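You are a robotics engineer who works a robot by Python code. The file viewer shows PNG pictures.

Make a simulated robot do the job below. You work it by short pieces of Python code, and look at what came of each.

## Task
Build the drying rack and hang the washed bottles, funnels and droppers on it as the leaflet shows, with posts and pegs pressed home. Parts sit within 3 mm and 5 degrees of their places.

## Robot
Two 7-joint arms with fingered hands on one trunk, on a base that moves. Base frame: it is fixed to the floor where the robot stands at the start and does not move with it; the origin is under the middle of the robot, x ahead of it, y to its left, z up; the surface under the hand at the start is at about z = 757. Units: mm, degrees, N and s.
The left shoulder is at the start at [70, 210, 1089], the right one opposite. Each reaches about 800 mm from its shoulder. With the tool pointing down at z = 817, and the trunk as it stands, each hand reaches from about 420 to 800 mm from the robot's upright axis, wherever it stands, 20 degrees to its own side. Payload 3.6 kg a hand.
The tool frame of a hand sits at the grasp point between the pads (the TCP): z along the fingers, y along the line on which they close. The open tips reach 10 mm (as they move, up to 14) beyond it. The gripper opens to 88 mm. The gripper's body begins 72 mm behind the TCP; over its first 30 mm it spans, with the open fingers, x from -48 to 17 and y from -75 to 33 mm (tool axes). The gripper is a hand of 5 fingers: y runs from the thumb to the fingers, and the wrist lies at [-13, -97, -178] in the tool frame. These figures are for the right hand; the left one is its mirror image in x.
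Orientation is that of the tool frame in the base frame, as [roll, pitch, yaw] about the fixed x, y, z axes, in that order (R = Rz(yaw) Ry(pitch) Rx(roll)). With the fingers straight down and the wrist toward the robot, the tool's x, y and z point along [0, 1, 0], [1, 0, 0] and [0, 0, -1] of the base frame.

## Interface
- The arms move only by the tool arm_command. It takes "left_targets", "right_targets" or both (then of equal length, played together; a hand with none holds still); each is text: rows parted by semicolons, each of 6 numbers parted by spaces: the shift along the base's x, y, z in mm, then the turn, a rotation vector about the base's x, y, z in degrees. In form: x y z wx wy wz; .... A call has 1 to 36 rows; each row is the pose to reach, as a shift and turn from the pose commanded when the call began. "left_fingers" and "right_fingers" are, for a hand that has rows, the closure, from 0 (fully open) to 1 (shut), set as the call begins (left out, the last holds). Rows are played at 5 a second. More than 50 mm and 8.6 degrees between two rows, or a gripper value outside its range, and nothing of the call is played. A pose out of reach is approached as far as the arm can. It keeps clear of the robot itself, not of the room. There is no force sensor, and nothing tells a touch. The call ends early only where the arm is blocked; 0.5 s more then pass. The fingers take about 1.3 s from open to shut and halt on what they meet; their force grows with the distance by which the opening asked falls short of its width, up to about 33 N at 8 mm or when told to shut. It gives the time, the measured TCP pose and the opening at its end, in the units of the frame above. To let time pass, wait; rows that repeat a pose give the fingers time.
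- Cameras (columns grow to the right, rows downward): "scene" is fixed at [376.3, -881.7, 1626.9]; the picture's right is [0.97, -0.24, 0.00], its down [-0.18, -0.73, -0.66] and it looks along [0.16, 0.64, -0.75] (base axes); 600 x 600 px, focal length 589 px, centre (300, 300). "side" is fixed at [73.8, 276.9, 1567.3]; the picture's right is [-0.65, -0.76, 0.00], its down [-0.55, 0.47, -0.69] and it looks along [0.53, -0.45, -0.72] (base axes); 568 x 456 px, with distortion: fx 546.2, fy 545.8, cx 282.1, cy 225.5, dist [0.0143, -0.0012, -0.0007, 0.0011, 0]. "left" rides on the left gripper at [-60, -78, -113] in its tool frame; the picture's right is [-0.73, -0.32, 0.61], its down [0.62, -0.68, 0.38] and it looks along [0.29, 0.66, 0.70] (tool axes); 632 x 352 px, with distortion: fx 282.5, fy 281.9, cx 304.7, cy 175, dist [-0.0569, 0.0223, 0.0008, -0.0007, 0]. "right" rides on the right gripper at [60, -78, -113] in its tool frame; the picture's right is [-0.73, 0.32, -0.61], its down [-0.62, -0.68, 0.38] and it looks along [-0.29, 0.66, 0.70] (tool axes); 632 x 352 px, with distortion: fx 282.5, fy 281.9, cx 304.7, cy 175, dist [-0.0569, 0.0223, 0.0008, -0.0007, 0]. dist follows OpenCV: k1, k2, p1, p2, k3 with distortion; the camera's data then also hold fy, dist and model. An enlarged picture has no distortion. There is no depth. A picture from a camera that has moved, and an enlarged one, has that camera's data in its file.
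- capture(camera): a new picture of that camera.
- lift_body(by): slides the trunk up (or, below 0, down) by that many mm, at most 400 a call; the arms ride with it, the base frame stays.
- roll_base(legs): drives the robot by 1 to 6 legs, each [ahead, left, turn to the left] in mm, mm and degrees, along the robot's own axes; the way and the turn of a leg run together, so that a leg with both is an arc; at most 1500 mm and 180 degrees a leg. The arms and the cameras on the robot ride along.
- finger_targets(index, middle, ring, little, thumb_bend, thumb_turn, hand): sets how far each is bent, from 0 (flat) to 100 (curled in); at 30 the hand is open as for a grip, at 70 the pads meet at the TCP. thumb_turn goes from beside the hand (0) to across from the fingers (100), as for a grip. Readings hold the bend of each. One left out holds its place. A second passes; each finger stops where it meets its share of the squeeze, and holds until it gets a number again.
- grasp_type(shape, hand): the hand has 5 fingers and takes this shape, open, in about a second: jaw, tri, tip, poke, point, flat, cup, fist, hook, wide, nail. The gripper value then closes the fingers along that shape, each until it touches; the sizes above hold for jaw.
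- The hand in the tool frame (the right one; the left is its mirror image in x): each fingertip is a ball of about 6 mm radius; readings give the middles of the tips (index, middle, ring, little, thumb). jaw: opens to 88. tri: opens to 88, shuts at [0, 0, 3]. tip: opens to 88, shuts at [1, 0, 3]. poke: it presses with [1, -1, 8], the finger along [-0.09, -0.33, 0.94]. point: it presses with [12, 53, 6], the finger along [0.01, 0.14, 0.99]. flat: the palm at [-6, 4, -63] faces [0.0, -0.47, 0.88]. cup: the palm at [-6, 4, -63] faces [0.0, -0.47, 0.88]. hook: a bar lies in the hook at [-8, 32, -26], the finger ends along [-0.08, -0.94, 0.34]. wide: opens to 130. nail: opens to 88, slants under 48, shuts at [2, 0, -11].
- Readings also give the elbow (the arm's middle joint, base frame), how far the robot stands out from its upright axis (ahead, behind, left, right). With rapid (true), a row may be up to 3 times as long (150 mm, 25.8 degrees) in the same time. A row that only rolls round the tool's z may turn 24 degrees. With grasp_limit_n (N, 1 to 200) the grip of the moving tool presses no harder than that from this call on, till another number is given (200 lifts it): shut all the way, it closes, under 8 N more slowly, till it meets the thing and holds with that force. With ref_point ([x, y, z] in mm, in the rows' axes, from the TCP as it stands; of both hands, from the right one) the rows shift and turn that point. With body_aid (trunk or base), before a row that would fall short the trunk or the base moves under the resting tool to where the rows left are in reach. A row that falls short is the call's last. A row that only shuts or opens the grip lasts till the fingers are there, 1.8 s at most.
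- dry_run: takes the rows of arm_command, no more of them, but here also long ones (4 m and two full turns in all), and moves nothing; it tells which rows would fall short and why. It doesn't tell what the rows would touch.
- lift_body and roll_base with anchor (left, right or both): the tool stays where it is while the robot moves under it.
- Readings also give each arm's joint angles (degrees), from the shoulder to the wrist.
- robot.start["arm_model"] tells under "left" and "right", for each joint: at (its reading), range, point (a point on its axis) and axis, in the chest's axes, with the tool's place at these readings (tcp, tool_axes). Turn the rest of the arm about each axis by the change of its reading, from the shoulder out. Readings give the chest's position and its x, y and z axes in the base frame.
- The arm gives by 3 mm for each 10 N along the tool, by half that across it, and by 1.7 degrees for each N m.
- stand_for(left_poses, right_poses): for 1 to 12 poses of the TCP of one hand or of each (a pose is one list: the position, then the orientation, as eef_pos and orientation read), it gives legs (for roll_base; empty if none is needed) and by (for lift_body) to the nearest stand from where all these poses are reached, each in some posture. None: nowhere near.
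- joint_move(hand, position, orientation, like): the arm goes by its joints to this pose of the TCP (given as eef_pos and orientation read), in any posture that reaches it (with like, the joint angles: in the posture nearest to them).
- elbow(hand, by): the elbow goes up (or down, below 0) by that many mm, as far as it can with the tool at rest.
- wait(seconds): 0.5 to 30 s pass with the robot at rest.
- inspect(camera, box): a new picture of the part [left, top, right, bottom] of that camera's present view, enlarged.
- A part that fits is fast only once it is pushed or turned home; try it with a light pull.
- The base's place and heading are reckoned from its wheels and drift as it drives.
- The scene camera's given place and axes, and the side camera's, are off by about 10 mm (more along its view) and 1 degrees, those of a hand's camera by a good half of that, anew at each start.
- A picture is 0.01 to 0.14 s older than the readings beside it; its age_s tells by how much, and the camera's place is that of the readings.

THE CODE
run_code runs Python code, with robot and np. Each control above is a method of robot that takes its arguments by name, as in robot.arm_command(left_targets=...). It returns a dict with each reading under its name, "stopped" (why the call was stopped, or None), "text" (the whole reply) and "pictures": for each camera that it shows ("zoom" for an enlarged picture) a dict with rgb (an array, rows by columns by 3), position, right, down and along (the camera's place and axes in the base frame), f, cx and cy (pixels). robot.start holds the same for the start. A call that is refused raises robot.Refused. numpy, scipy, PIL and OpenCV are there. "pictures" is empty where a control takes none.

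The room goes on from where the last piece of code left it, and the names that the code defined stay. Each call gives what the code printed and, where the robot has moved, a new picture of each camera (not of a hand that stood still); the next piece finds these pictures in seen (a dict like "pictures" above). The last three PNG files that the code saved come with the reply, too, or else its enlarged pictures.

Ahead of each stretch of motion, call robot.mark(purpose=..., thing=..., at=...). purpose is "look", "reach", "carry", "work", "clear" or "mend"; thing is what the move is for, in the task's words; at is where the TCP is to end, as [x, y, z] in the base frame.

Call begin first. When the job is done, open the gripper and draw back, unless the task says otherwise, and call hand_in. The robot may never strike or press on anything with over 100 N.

Request:
begin()

```text
The code runs in /workdir/runs/start0.
time: 0.0
left_eef_pos: [560.8, 89.8, 1031.4]
left_orientation: [-179.9, 0.0, 90.1]
left_opening: 87.7
left_shape: jaw
left_bend: [30.0, 30.0, 30.0, 30.0, 30.0, 97.0]
left_fingertips: [[-5.0, 48.7, 1.9], [8.7, 49.5, 3.4], [23.7, 50.0, -0.1], [35.5, 48.4, -16.1], [0.0, -49.9, 1.5]]
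left_joint angles: [108.9, 34.5, -92.3, 101.5, 72.7, -80.9, 68.7]
left_elbow: [327.6, 359.4, 1175.1]
right_eef_pos: [410.0, -338.1, 1038.9]
right_orientation: [-179.8, -0.1, 90.0]
right_opening: 87.5
right_shape: jaw
right_bend: [30.0, 30.0, 30.0, 30.0, 30.0, 97.0]
right_fingertips: [[4.9, 49.2, 1.5], [-9.6, 49.8, 2.8], [-22.7, 50.0, -0.4], [-36.2, 48.4, -15.8], [-0.2, -50.4, 1.0]]
right_joint angles: [19.0, 119.8, -6.4, 129.7, 97.9, -52.4, 40.2]
right_elbow: [50.8, -477.4, 1239.4]
trunk travel left (down, up): [-625.0, 315.0]
robot x, y, heading: [0.2, 2.4, -0.0]
stands out: [625.0, 267.0, 422.0, 557.0]
chest position: [3.3, -1.1, 1089.2]
chest axes: [[1.0, 0.0, -0.0022], [0.0, 1.0, 0.0008], [0.0022, -0.0008, 1.0]]
at 0 s; pictures: scene, right, left, side
```

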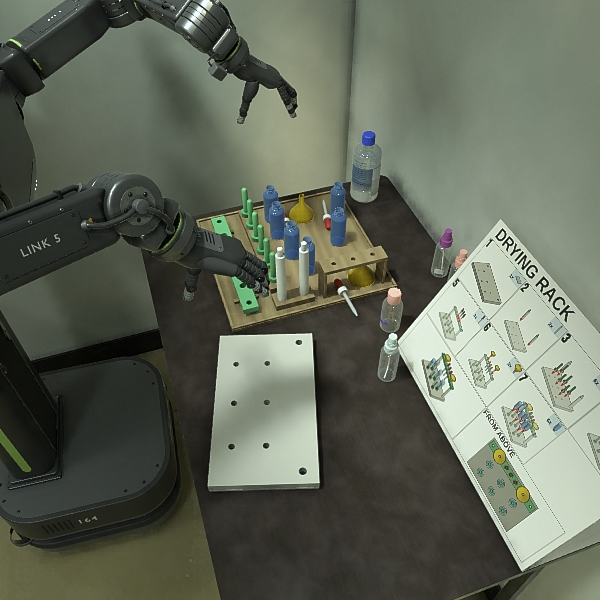

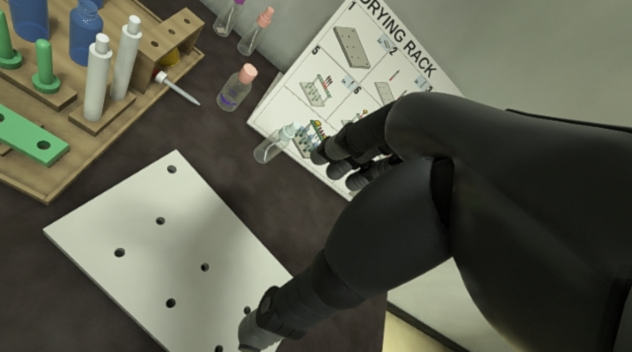

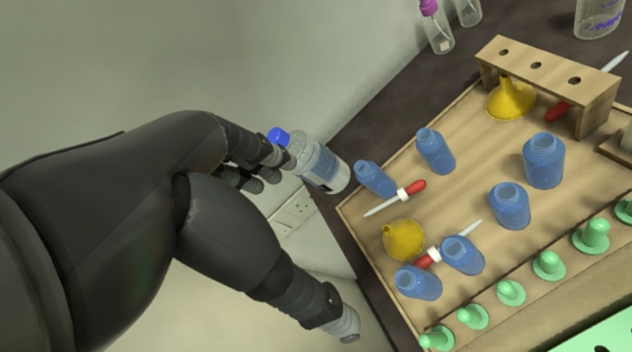

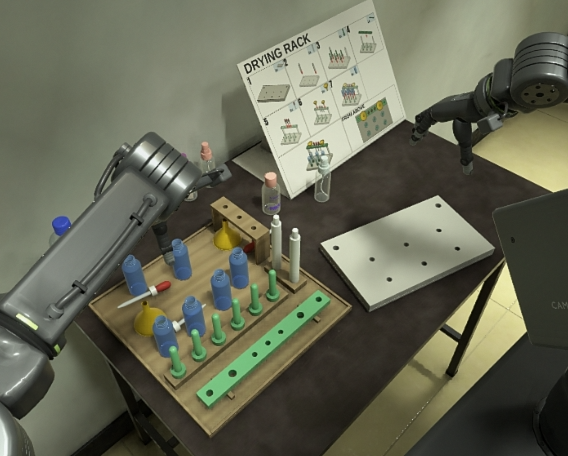

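```python
from PIL import Image
import json
print(robot.start.keys())
for k,v in robot.start['pictures'].items():
    print(k,{a:b for a,b in v.items() if a!='rgb'})
def zoom(cam,box,name=None):
    r=robot.inspect(camera=cam,box=box)
    p=r['pictures']['zoom']
    if name: Image.fromarray(p['rgb']).save(name)
    return p
p=zoom('scene',[400,210,600,410],'a.png'); print(p['rgb'].shape,{a:b for a,b in p.items() if a!='rgb'})
p=zoom('scene',[400,380,600,580],'b.png')
p=zoom('side',[230,0,420,190],'c.png')
print(json.dumps(robot.start['arm_model']))
```

```text
dict_keys(['stopped', 'text', 'time', 'left_eef_pos', 'left_orientation', 'left_opening', 'left_shape', 'left_bend', 'left_fingertips', 'left_joint angles', 'left_elbow', 'right_eef_pos', 'right_orientation', 'right_opening', 'right_shape', 'right_bend', 'right_fingertips', 'right_joint angles', 'right_elbow', 'trunk travel left (down, up)', 'robot x, y, heading', 'stands out', 'chest position', 'chest axes', 'pictures', 'arm_model'])
scene {'position': array([ 376.3, -881.7, 1626.9]), 'right': array([ 0.9702, -0.2423,  0.    ]), 'down': array([-0.1827, -0.7319, -0.6565]), 'along': array([ 0.159 ,  0.6369, -0.7543]), 'f': 589.2, 'cx': 300.0, 'cy': 300.0, 'age_s': 0.076}
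right {'position': array([ 333.7, -278.1, 1154.5]), 'right': array([ 0.3246, -0.7264,  0.6059]), 'down': array([-0.682 , -0.6235, -0.3822]), 'along': array([ 0.6554, -0.2891, -0.6977]), 'f': 282.5, 'cx': 304.7, 'cy': 175.0, 'fy': 281.9, 'dist': array([-0.0569,  0.0223,  0.0008, -0.0007,  0.    ]), 'model': 'radial', 'age_s': 0.071}
left {'position': array([ 483.6,   30.6, 1143.9]), 'right': array([-0.323 , -0.7254, -0.6078]), 'down': array([-0.6821,  0.6237, -0.3818]), 'along': array([ 0.656 ,  0.2913, -0.6963]), 'f': 282.5, 'cx': 304.7, 'cy': 175.0, 'fy': 281.9, 'dist': array([-0.0569,  0.0223,  0.0008, -0.0007,  0.    ]), 'model': 'radial', 'age_s': 0.069}
side {'position': array([  73.8,  276.9, 1567.3]), 'right': array([-0.6508, -0.7593,  0.    ]), 'down': array([-0.5482,  0.4699, -0.6918]), 'along': array([ 0.5253, -0.4502, -0.7221]), 'f': 546.2, 'cx': 282.1, 'cy': 225.5, 'fy': 545.8, 'dist': array([ 0.0143, -0.0012, -0.0007,  0.0011,  0.    ]), 'model': 'radial', 'age_s': 0.086}
(600, 600, 3) {'position': array([ 376.3, -881.7, 1626.9]), 'right': array([ 0.9702, -0.2423,  0.    ]), 'down': array([-0.1827, -0.7319, -0.6565]), 'along': array([ 0.159 ,  0.6369, -0.7543]), 'f': 1767.6, 'cx': -300.0, 'cy': 270.0, 'age_s': 0.076}
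{"left": {"at": [108.94, 34.48, -92.27, 101.46, 72.7, -80.9, 68.69], "range": [[-66.0, 170.0], [-23.0, 147.0], [-147.0, 147.0], [2.0, 144.0], [-164.0, 164.0], [-81.0, 81.0], [-172.0, 172.0]], "point": [[67.6, 143.2, 0.2], [67.6, 211.2, 0.1], [139.3, 263.3, 24.9], [322.5, 360.9, 86.9], [383.5, 286.6, 103.9], [459.2, 104.5, 122.1], [492.4, 104.5, 78.3]], "axis": [[0.0, -1.0, 0.0008], [-0.3266, 0.0008, 0.9452], [-0.7791, -0.5664, -0.2688], [0.3051, 0.032, -0.9518], [-0.382, 0.9196, -0.0916], [-0.7422, -0.3643, -0.5626], [-0.6042, 0.0003, 0.7968]], "slides": [false, false, false, false, false, false, false], "tcp": [556.6, 91.8, -55.4], "tool_axes": [[-0.0006, 1.0, -0.0008], [1.0, 0.0006, 0.003], [0.003, -0.0008, -1.0]]}, "right": {"at": [18.97, 119.84, -6.39, 129.66, 97.88, -52.4, 40.17], "range": [[-66.0, 170.0], [-23.0, 147.0], [-147.0, 147.0], [2.0, 144.0], [-164.0, 164.0], [-81.0, 81.0], [-172.0, 172.0]], "point": [[67.6, -141.5, 0.4], [67.6, -209.4, 0.5], [52.6, -289.2, 43.8], [45.9, -477.0, 151.7], [139.6, -449.8, 155.4], [308.2, -348.7, 131.5], [341.4, -348.7, 87.7]], "axis": [[0.0, -1.0, 0.0008], [-0.945, -0.0003, -0.3271], [-0.1628, -0.867, 0.4709], [-0.1768, 0.4952, 0.8506], [0.8512, 0.5109, -0.1205], [0.5138, -0.764, 0.3903], [0.6044, -0.0006, -0.7967]], "slides": [false, false, false, false, false, false, false], "tcp": [405.6, -336.2, -46.0], "tool_axes": [[0.0002, 1.0, -0.0006], [1.0, -0.0002, 0.0032], [0.0032, -0.0006, -1.0]]}}
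at 0 s; pictures: a.png, b.png, c.png
```

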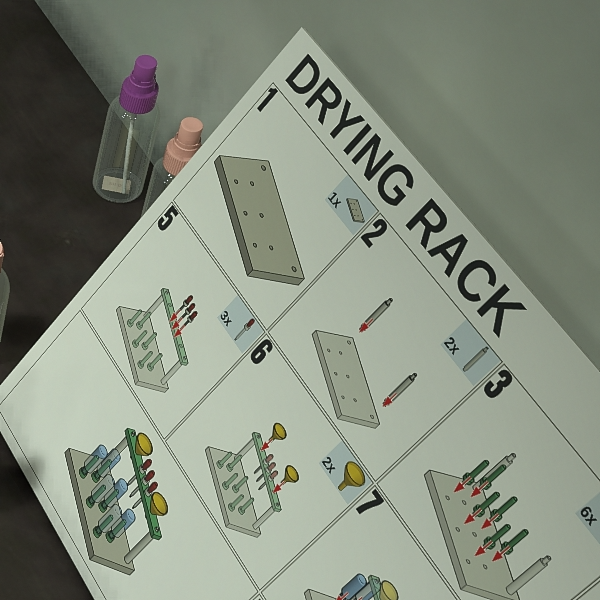

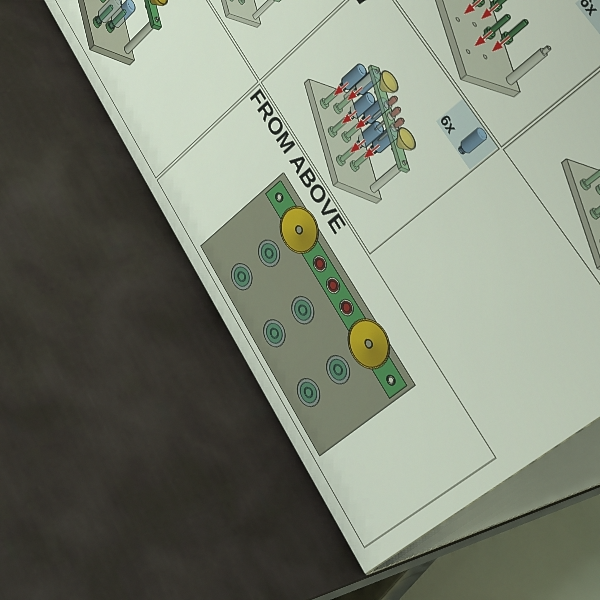

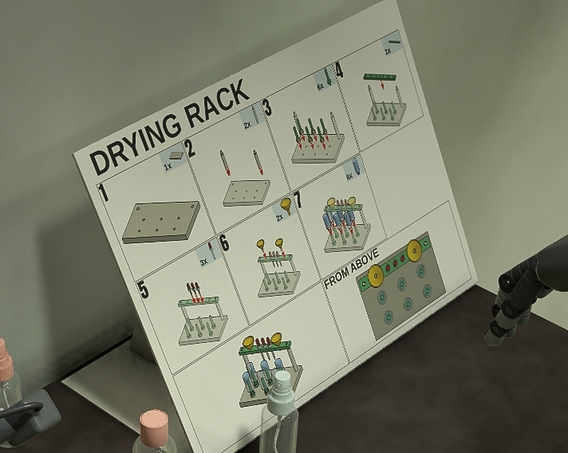

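```python
def zz(cam,boxes,name,cols=2):
    ims=[zoom(cam,b)['rgb'] for b in boxes]
    h=max(i.shape[0] for i in ims); w=max(i.shape[1] for i in ims)
    rows=(len(ims)+cols-1)//cols
    out=np.zeros((h*rows,w*cols,3),np.uint8)
    for k,i in enumerate(ims):
        out[(k//cols)*h:(k//cols)*h+i.shape[0],(k%cols)*w:(k%cols)*w+i.shape[1]]=i
    Image.fromarray(out).save(name)
zz('scene',[[485,290,565,370],[530,340,600,410],[425,290,495,360],[455,335,530,410]],'a.png')
zz('scene',[[490,385,570,465],[410,340,480,410],[455,430,545,540],[560,410,600,480]],'b.png')
zz('side',[[350,10,410,70],[315,30,375,90],[285,40,345,100],[300,125,360,185]],'c.png')
```

```text
at 0 s; pictures: a.png, b.png, c.png
```

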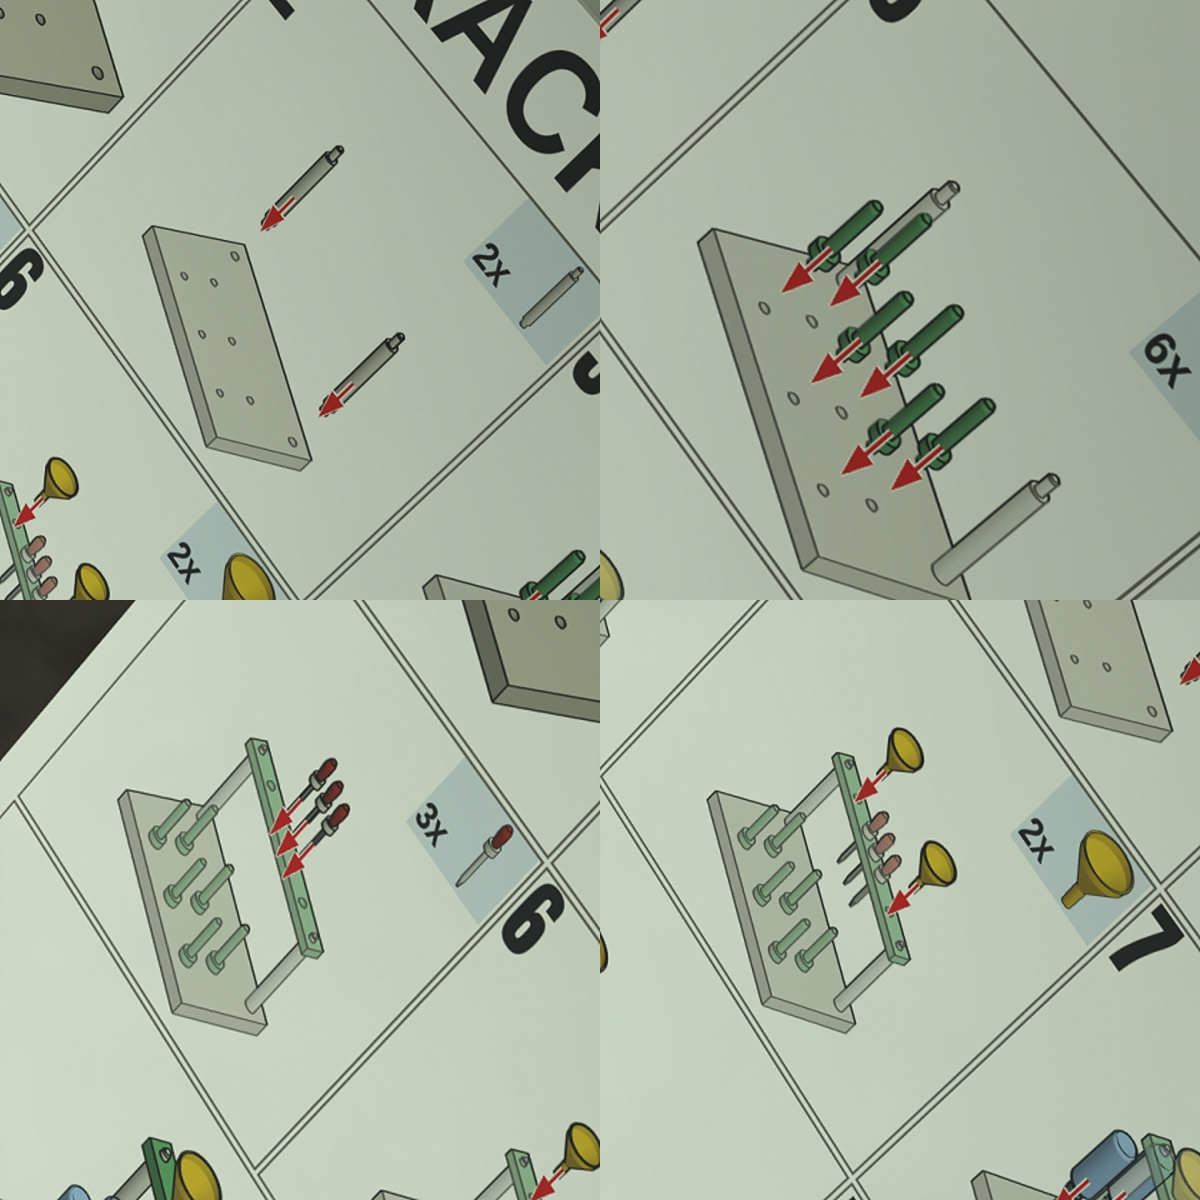

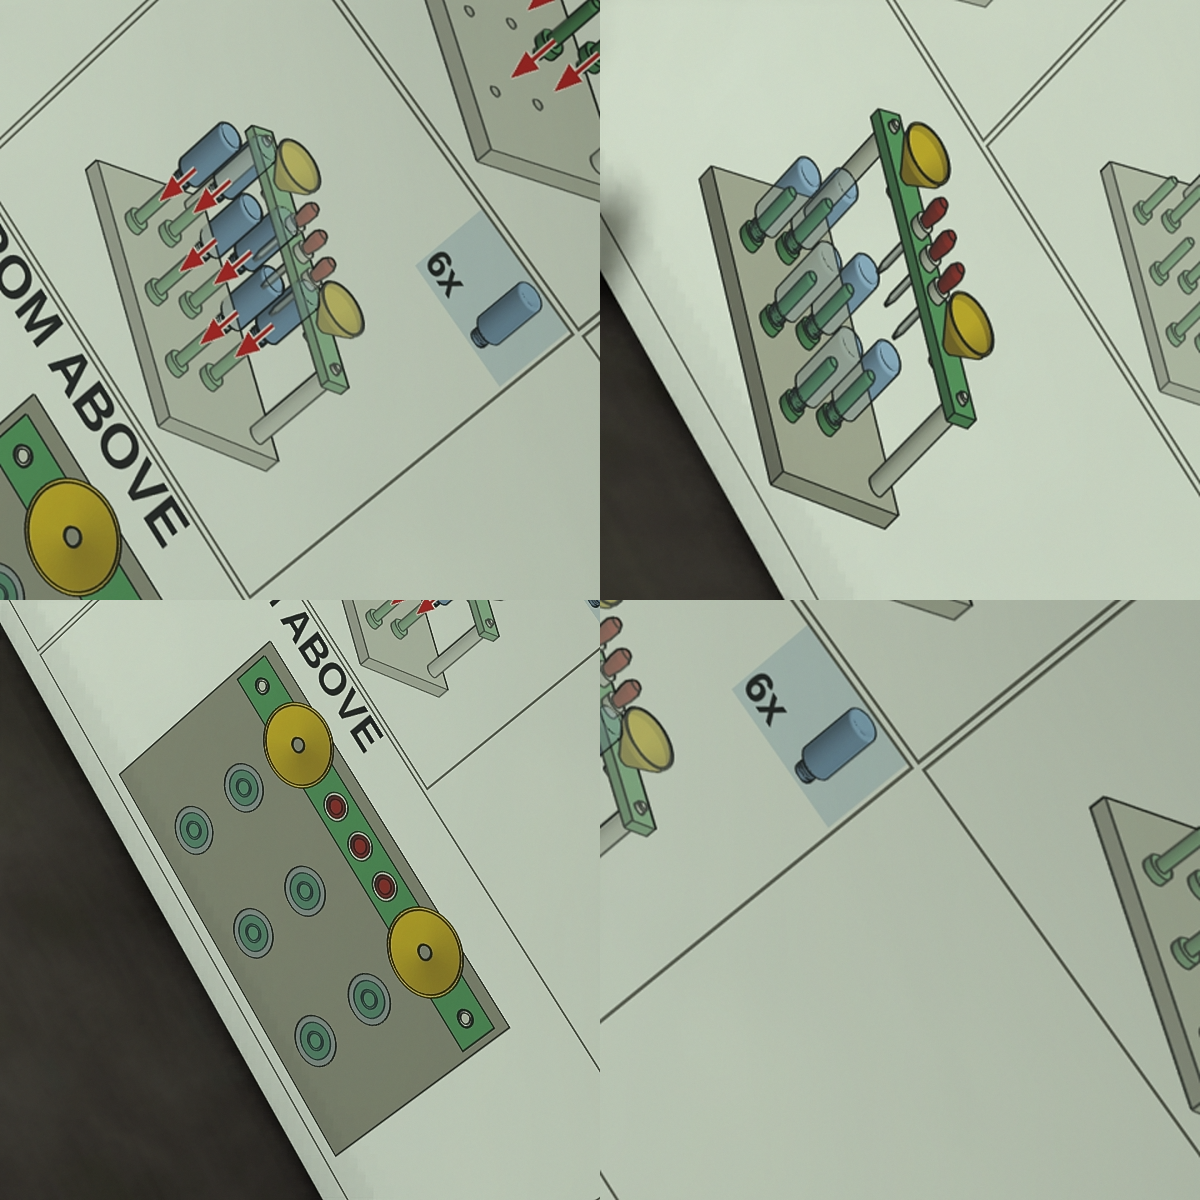

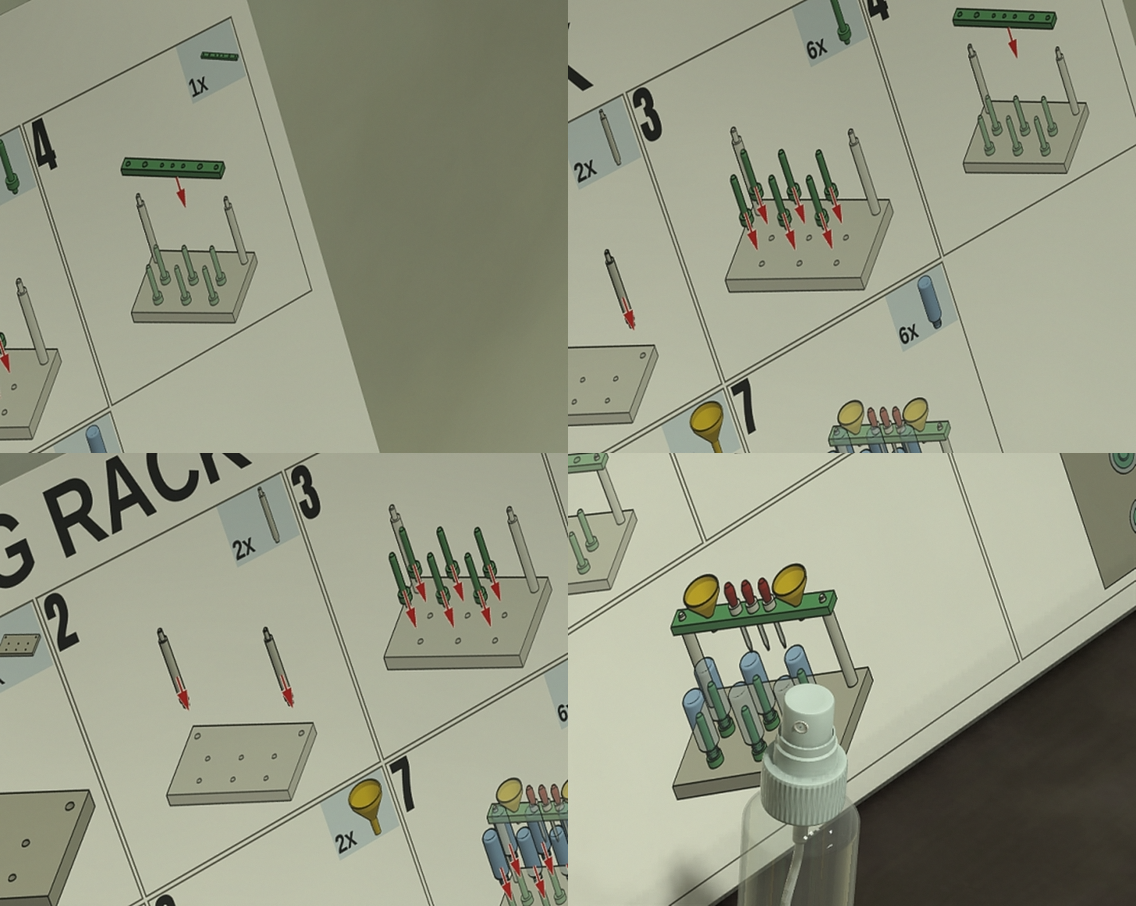

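```python
zz('scene',[[190,170,300,280],[290,170,400,280],[200,230,310,340],[290,230,400,340]],'a.png')
zz('side',[[80,225,205,325],[190,190,315,290],[130,300,255,400],[230,260,355,360]],'b.png')
zz('left',[[330,120,510,300],[450,0,630,180],[450,170,632,352],[340,200,492,352]],'c.png')
```

```text
at 0 s; pictures: a.png, b.png, c.png
```

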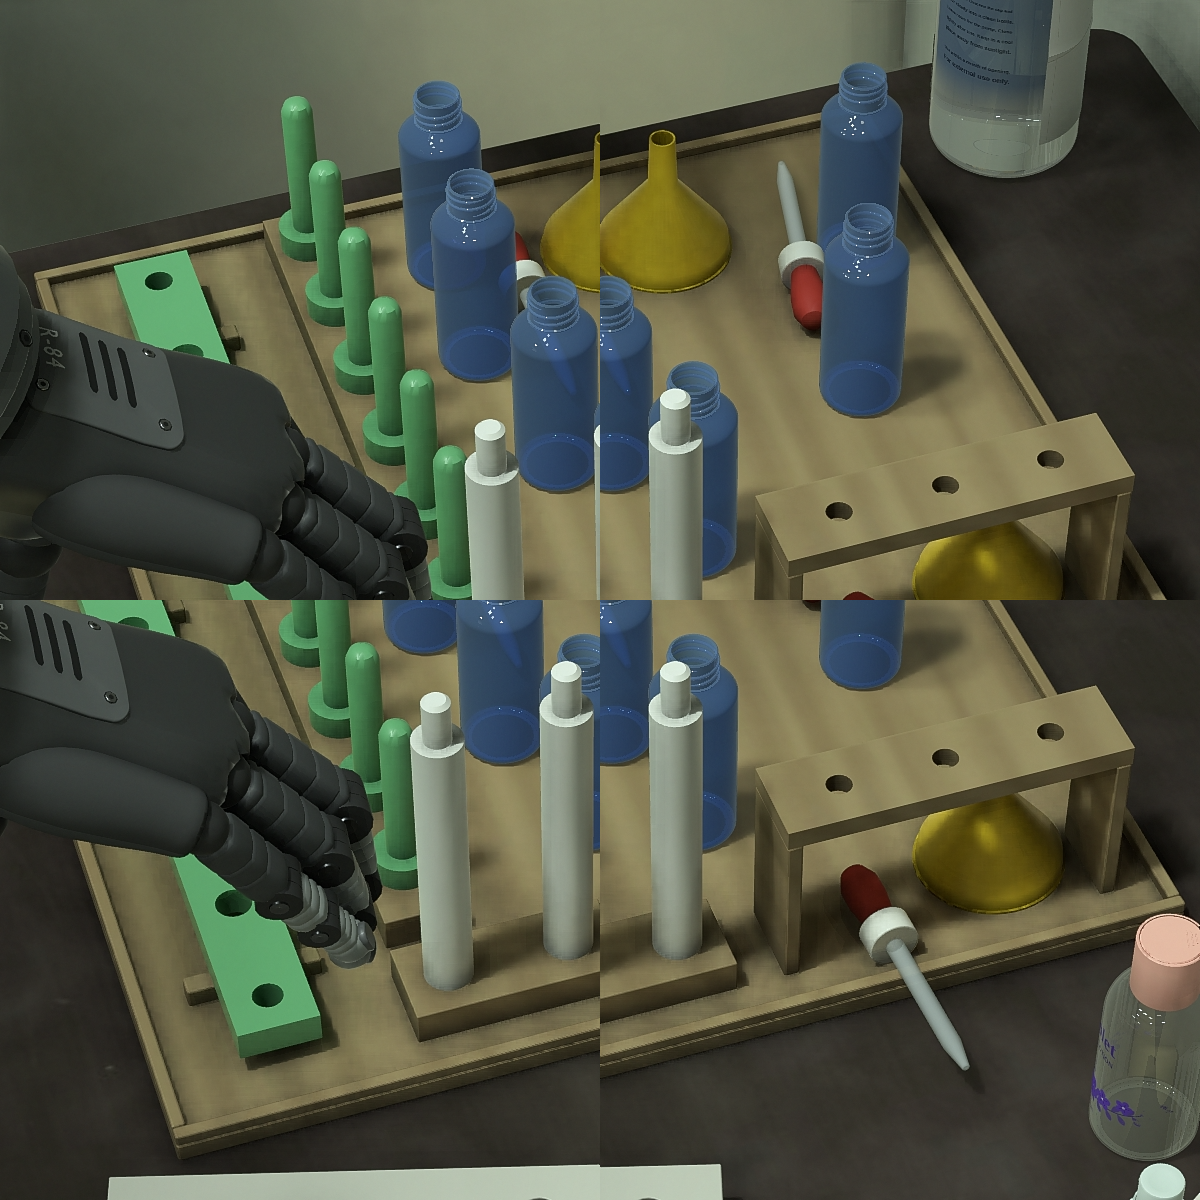

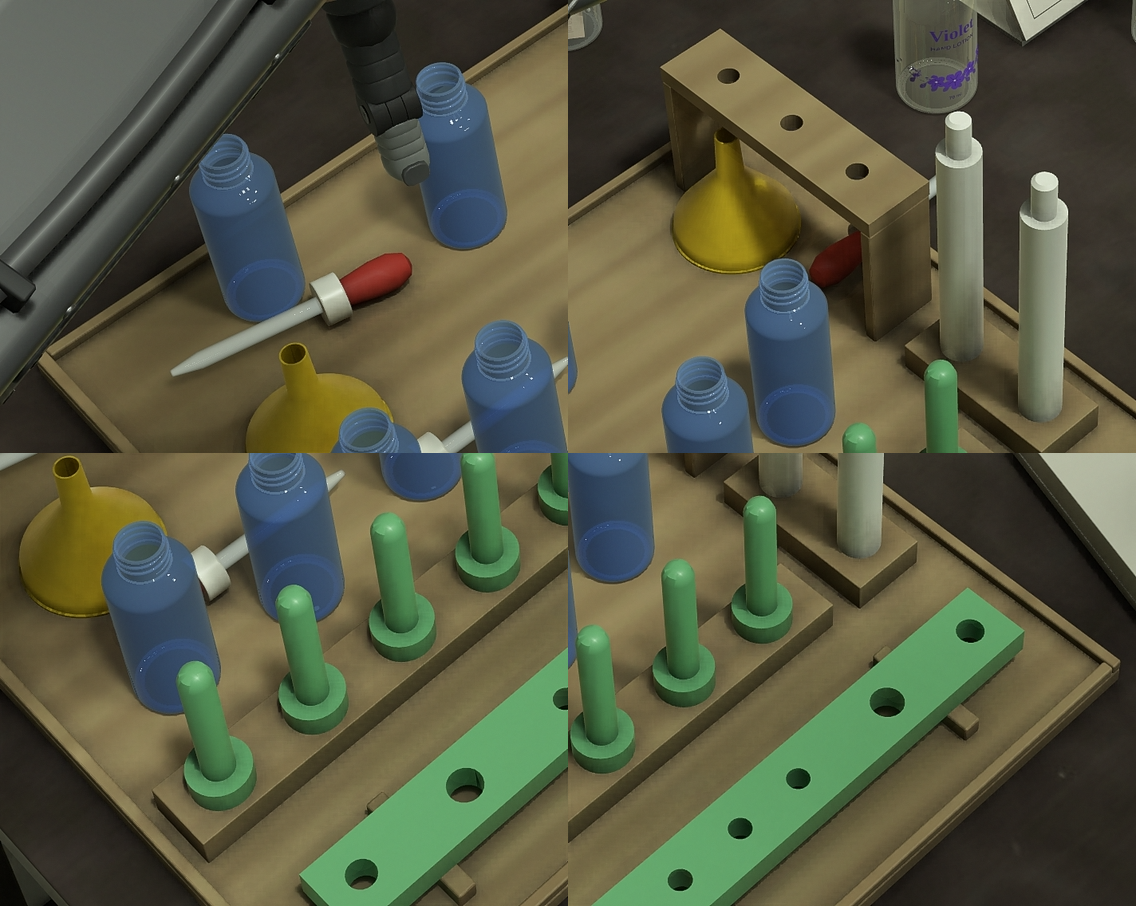

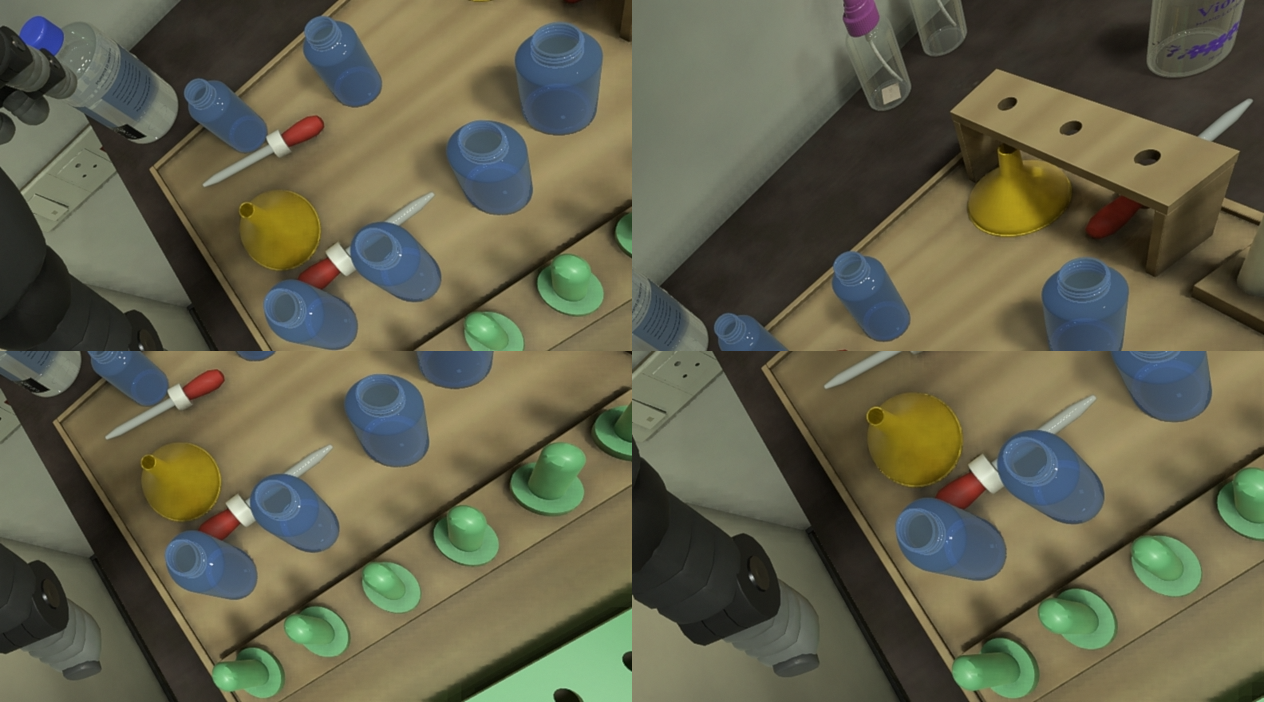

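```python
import cv2, pickle
from scipy.spatial.transform import Rotation as Rot
from scipy.optimize import least_squares
from PIL import ImageDraw
SZ={'scene':(600,600),'side':(568,456),'left':(632,352),'right':(632,352)}
p=zoom('side',[100,100,200,180]); print(p['rgb'].shape,{a:b for a,b in p.items() if a!='rgb'})
p=zoom('side',[100,100,200,200]); print(p['rgb'].shape,{a:b for a,b in p.items() if a!='rgb'})
p=zoom('left',[100,100,200,200]); print(p['rgb'].shape,{a:b for a,b in p.items() if a!='rgb'})
p=zoom('left',[400,200,506,259]); print(p['rgb'].shape,{a:b for a,b in p.items() if a!='rgb'})
p=zoom('scene',[100,100,200,200]); print(p['rgb'].shape,{a:b for a,b in p.items() if a!='rgb'})
p=zoom('scene',[100,100,200,150]); print(p['rgb'].shape,{a:b for a,b in p.items() if a!='rgb'})
import time; t=time.time(); p=zoom('scene',[100,100,200,150]); print(time.time()-t)
print([m for m in dir(robot) if not m.startswith('_')])
```

```text
(453, 568, 3) {'position': array([  73.8,  276.9, 1567.3]), 'right': array([-0.6508, -0.7593,  0.    ]), 'down': array([-0.5482,  0.4699, -0.6918]), 'along': array([ 0.5253, -0.4502, -0.7221]), 'f': 3091.9, 'cx': 1031.4, 'cy': 710.1, 'age_s': 0.086}
(453, 568, 3) {'position': array([  73.8,  276.9, 1567.3]), 'right': array([-0.6508, -0.7593,  0.    ]), 'down': array([-0.5482,  0.4699, -0.6918]), 'along': array([ 0.5253, -0.4502, -0.7221]), 'f': 2474.5, 'cx': 882.1, 'cy': 568.2, 'age_s': 0.086}
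(351, 632, 3) {'position': array([ 483.6,   30.6, 1143.9]), 'right': array([-0.323 , -0.7254, -0.6078]), 'down': array([-0.6821,  0.6237, -0.3818]), 'along': array([ 0.656 ,  0.2913, -0.6963]), 'f': 963.7, 'cx': 854.2, 'cy': 263.9, 'age_s': 0.069}
(351, 632, 3) {'position': array([ 483.6,   30.6, 1143.9]), 'right': array([-0.323 , -0.7254, -0.6078]), 'down': array([-0.6821,  0.6237, -0.3818]), 'along': array([ 0.656 ,  0.2913, -0.6963]), 'f': 1606.3, 'cx': -546.0, 'cy': -141.7, 'age_s': 0.069}
(600, 600, 3) {'position': array([ 376.3, -881.7, 1626.9]), 'right': array([ 0.9702, -0.2423,  0.    ]), 'down': array([-0.1827, -0.7319, -0.6565]), 'along': array([ 0.159 ,  0.6369, -0.7543]), 'f': 3535.1, 'cx': 1200.0, 'cy': 1200.0, 'age_s': 0.076}
(600, 600, 3) {'position': array([ 376.3, -881.7, 1626.9]), 'right': array([ 0.9702, -0.2423,  0.    ]), 'down': array([-0.1827, -0.7319, -0.6565]), 'along': array([ 0.159 ,  0.6369, -0.7543]), 'f': 3535.1, 'cx': 1200.0, 'cy': 1350.0, 'age_s': 0.076}
0.26206469535827637
['Refused', 'start']
at 0 s; pictures: 033_zoom.png, 034_zoom.png, 035_zoom.png
```

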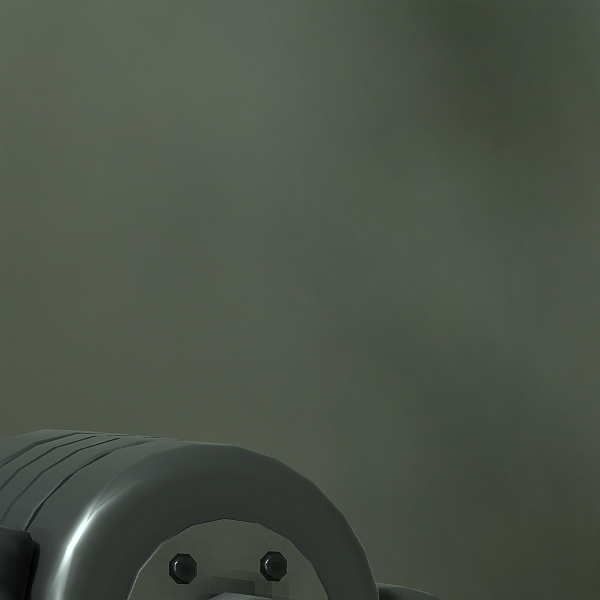

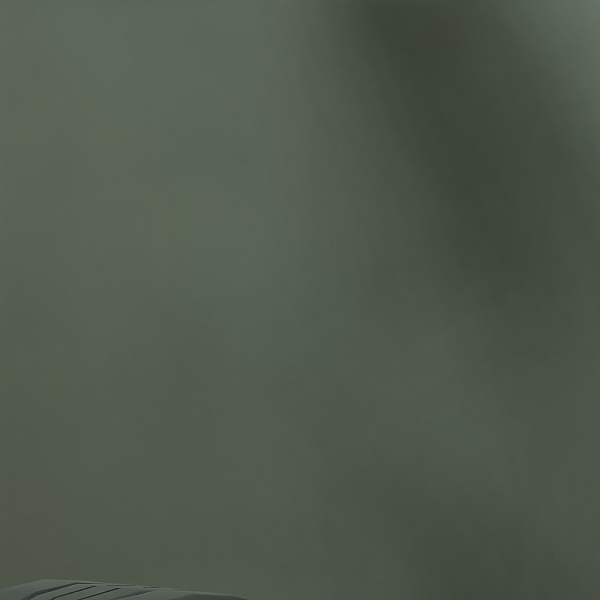

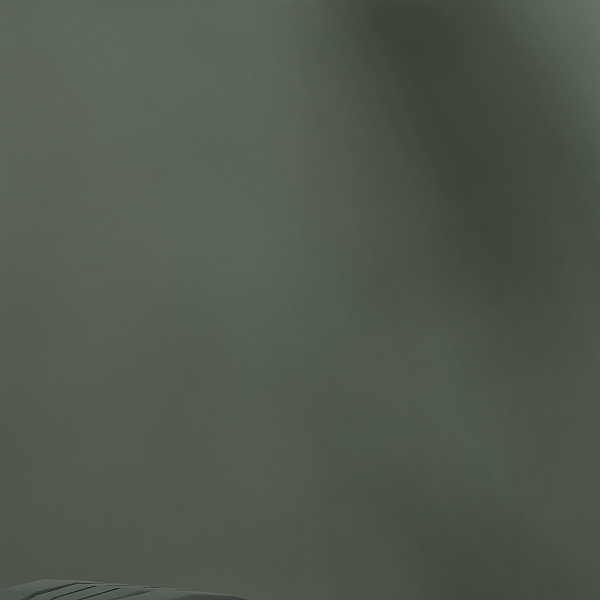

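```python
lib=r'''
import numpy as np, cv2, pickle
from PIL import Image, ImageDraw
from scipy.spatial.transform import Rotation as Rot
from scipy.optimize import least_squares
np.set_printoptions(precision=2,suppress=True,linewidth=160)
SZ={'scene':(600,600),'side':(568,456),'left':(632,352),'right':(632,352)}
K0={'scene':(589.2,300.,300.),'side':(546.2,282.1,225.5),'left':(282.5,304.7,175.),'right':(282.5,304.7,175.)}
def orth(R):
    u,s,vt=np.linalg.svd(R); return u@vt
def mkview(cam,p):
    R=orth(np.array([p['right'],p['down'],p['along']]).T)
    return dict(cam=cam,pos=np.array(p['position'],float),R=R,f=float(p['f']),cx=float(p['cx']),cy=float(p['cy']),rgb=p['rgb'])
def zv(cam,box):
    return mkview(cam,robot.inspect(camera=cam,box=[int(round(b)) for b in box])['pictures']['zoom'])
def mosaic(cam,box=None,s=6):
    W,H=SZ[cam]; f0,cx0,cy0=K0[cam]
    if box is None: box=[0,0,W,H]
    box=[max(0,int(box[0])),max(0,int(box[1])),min(W,int(box[2])),min(H,int(box[3]))]
    tw,th=int(W/s),int(H/s)
    nx=max(1,int(np.ceil((box[2]-box[0]-tw)/(tw*0.92)))+1); ny=max(1,int(np.ceil((box[3]-box[1]-th)/(th*0.92)))+1)
    xs=np.linspace(box[0],max(box[0],box[2]-tw),nx); ys=np.linspace(box[1],max(box[1],box[3]-th),ny)
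    tiles=[]
    for y in ys:
        for x in xs:
            x=int(min(x,W-tw)); y=int(min(y,H-th))
            tiles.append(zv(cam,[x,y,x+tw,y+th]))
    F=f0*s
    x0=min(-t['cx']/t['f'] for t in tiles); x1=max((t['rgb'].shape[1]-t['cx'])/t['f'] for t in tiles)
    y0=min(-t['cy']/t['f'] for t in tiles); y1=max((t['rgb'].shape[0]-t['cy'])/t['f'] for t in tiles)
    cx=round(-x0*F); cy=round(-y0*F); w=int((x1-x0)*F); h=int((y1-y0)*F)
    acc=np.zeros((h,w,3),np.uint8)
    for t in tiles:
        k=F/t['f']
        M=np.array([[k,0,(0.5-t['cx'])*k+cx-0.5],[0,k,(0.5-t['cy'])*k+cy-0.5]])
        im=cv2.warpAffine(t['rgb'],M,(w,h),flags=cv2.INTER_CUBIC,borderMode=cv2.BORDER_REPLICATE)
        m=np.zeros(t['rgb'].shape[:2],np.uint8); m[1:-1,1:-1]=1
        m=cv2.warpAffine(m,M,(w,h),flags=cv2.INTER_NEAREST)>0
        acc[m]=im[m]
    v=dict(tiles[0]); v.update(f=F,cx=float(cx),cy=float(cy),rgb=acc); return v
if 'CORR' not in globals(): CORR={c:np.zeros(7) for c in SZ}
def pose(v,corr=None):
    c=(corr or CORR)[v['cam']]
    return v['pos']+v['R']@c[:3], v['R']@Rot.from_rotvec(np.radians(c[3:6])).as_matrix(), v['f']*(1+c[6])
def proj(v,P,corr=None):
    p,R,f=pose(v,corr); q=(np.asarray(P,float)-p)@R
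    return np.stack([q[...,0]/q[...,2]*f+v['cx'],q[...,1]/q[...,2]*f+v['cy']],-1)
def ray(v,uv,corr=None):
    p,R,f=pose(v,corr); d=R@np.array([(uv[0]-v['cx'])/f,(uv[1]-v['cy'])/f,1.]); return p,d/np.linalg.norm(d)
def onz(v,uv,z):
    p,d=ray(v,uv); return p+d*(z-p[2])/d[2]
def tri(obs,corr=None):
    A=np.zeros((3,3));b=np.zeros(3); rs=[ray(v,uv,corr) for v,uv in obs]
    for p,d in rs:
        M=np.eye(3)-np.outer(d,d);A+=M;b+=M@p
    X=np.linalg.solve(A,b)
    return X,[round(float(np.linalg.norm(np.cross(X-p,d))),2) for p,d in rs]
def crop(v,c,half,out=400,marks=None,lines=None,gain=1.,label='',ticks=True):
    if np.isscalar(half): half=(half,half)
    k=out/(2*half[0]); oh=int(round(2*half[1]*k))
    x0=c[0]-half[0]; y0=c[1]-half[1]
    M=np.array([[k,0,(0.5-x0)*k-0.5],[0,k,(0.5-y0)*k-0.5]])
    src=v['rgb']
    if k<0.7: src=cv2.GaussianBlur(src,(0,0),0.4/k)
    im=cv2.warpAffine(src,M,(out,oh),flags=cv2.INTER_CUBIC)
    if gain!=1: im=(255*(im/255.)**(1/gain)).astype(np.uint8)
    im=np.ascontiguousarray(im)
    if lines is not None:
        for L in lines:
            col=(255,0,255)
            if isinstance(L,tuple): L,col=L
            q=(np.asarray(L)-[x0,y0])*k-0.5
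            if np.abs(q).max()<1e5: cv2.polylines(im,[np.round(q*16).astype(np.int32)],False,col,1,cv2.LINE_AA,4)
    I=Image.fromarray(im); d=ImageDraw.Draw(I)
    if ticks:
        st=min([s for s in (5,10,20,50,100,200,500) if s*k>=45])
        for x in np.arange(np.ceil(x0/st)*st,x0+2*half[0],st):
            d.line([((x-x0)*k,0),((x-x0)*k,7)],fill=(255,255,0)); d.text(((x-x0)*k+2,6),str(int(x)),fill=(255,255,0))
        for y in np.arange(np.ceil(y0/st)*st,y0+2*half[1],st):
            d.line([(0,(y-y0)*k),(7,(y-y0)*k)],fill=(255,255,0)); d.text((9,(y-y0)*k-5),str(int(y)),fill=(255,255,0))
    if marks is not None:
        for m in marks:
            x,y=(m[0]-x0)*k,(m[1]-y0)*k
            d.line([(x-4,y),(x+4,y)],fill=(255,0,0)); d.line([(x,y-4),(x,y+4)],fill=(255,0,0))
    d.text((5,oh-14),label,fill=(0,255,255))
    return np.array(I)
def sheet(ims,name,cols=3):
    h=max(i.shape[0] for i in ims); w=max(i.shape[1] for i in ims); cols=min(cols,len(ims))
    rows=(len(ims)+cols-1)//cols
    out=np.zeros((h*rows,w*cols,3),np.uint8)
    for k,i in enumerate(ims): out[(k//cols)*h:(k//cols)*h+i.shape[0],(k%cols)*w:(k%cols)*w+i.shape[1]]=i
    Image.fromarray(out).save(name)
def whole(v,out=1200,**kw):
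    h,w=v['rgb'].shape[:2]; return crop(v,(w/2,h/2),(w/2,h/2),out,**kw)
def Rm(rpy): return Rot.from_euler('xyz',rpy,degrees=True).as_matrix()
def rpy(R): return Rot.from_matrix(R).as_euler('xyz',degrees=True)
def RV(v): return Rot.from_rotvec(np.radians(v)).as_matrix()
def rv(R): return np.degrees(Rot.from_matrix(R).as_rotvec())
'''
open('lib.py','w').write(lib); exec(lib)
V={}
V['sc0']=mosaic('scene',[150,40,520,520]); V['sd0']=mosaic('side',[40,80,540,456]); V['l0']=mosaic('left',None,4); V['r0']=mosaic('right',None,4)
for k in V: print(k,V[k]['rgb'].shape,V[k]['f'],V[k]['cx'],V[k]['cy'])
Image.fromarray(whole(V['sc0'],1100)).save('a.png');Image.fromarray(whole(V['sd0'],1400)).save('b.png');sheet([whole(V['l0'],1300),whole(V['r0'],1300)],'c.png',1)
```

```text
sc0 (2880, 2220, 3) 3535.2000000000003 900.0 1560.0
sd0 (2254, 3001, 3) 3277.2000000000003 1455.0 872.0
l0 (1466, 2628, 3) 1130.0 1265.0 731.0
r0 (1466, 2628, 3) 1130.0 1265.0 731.0
at 0 s; pictures: a.png, b.png, c.png
```

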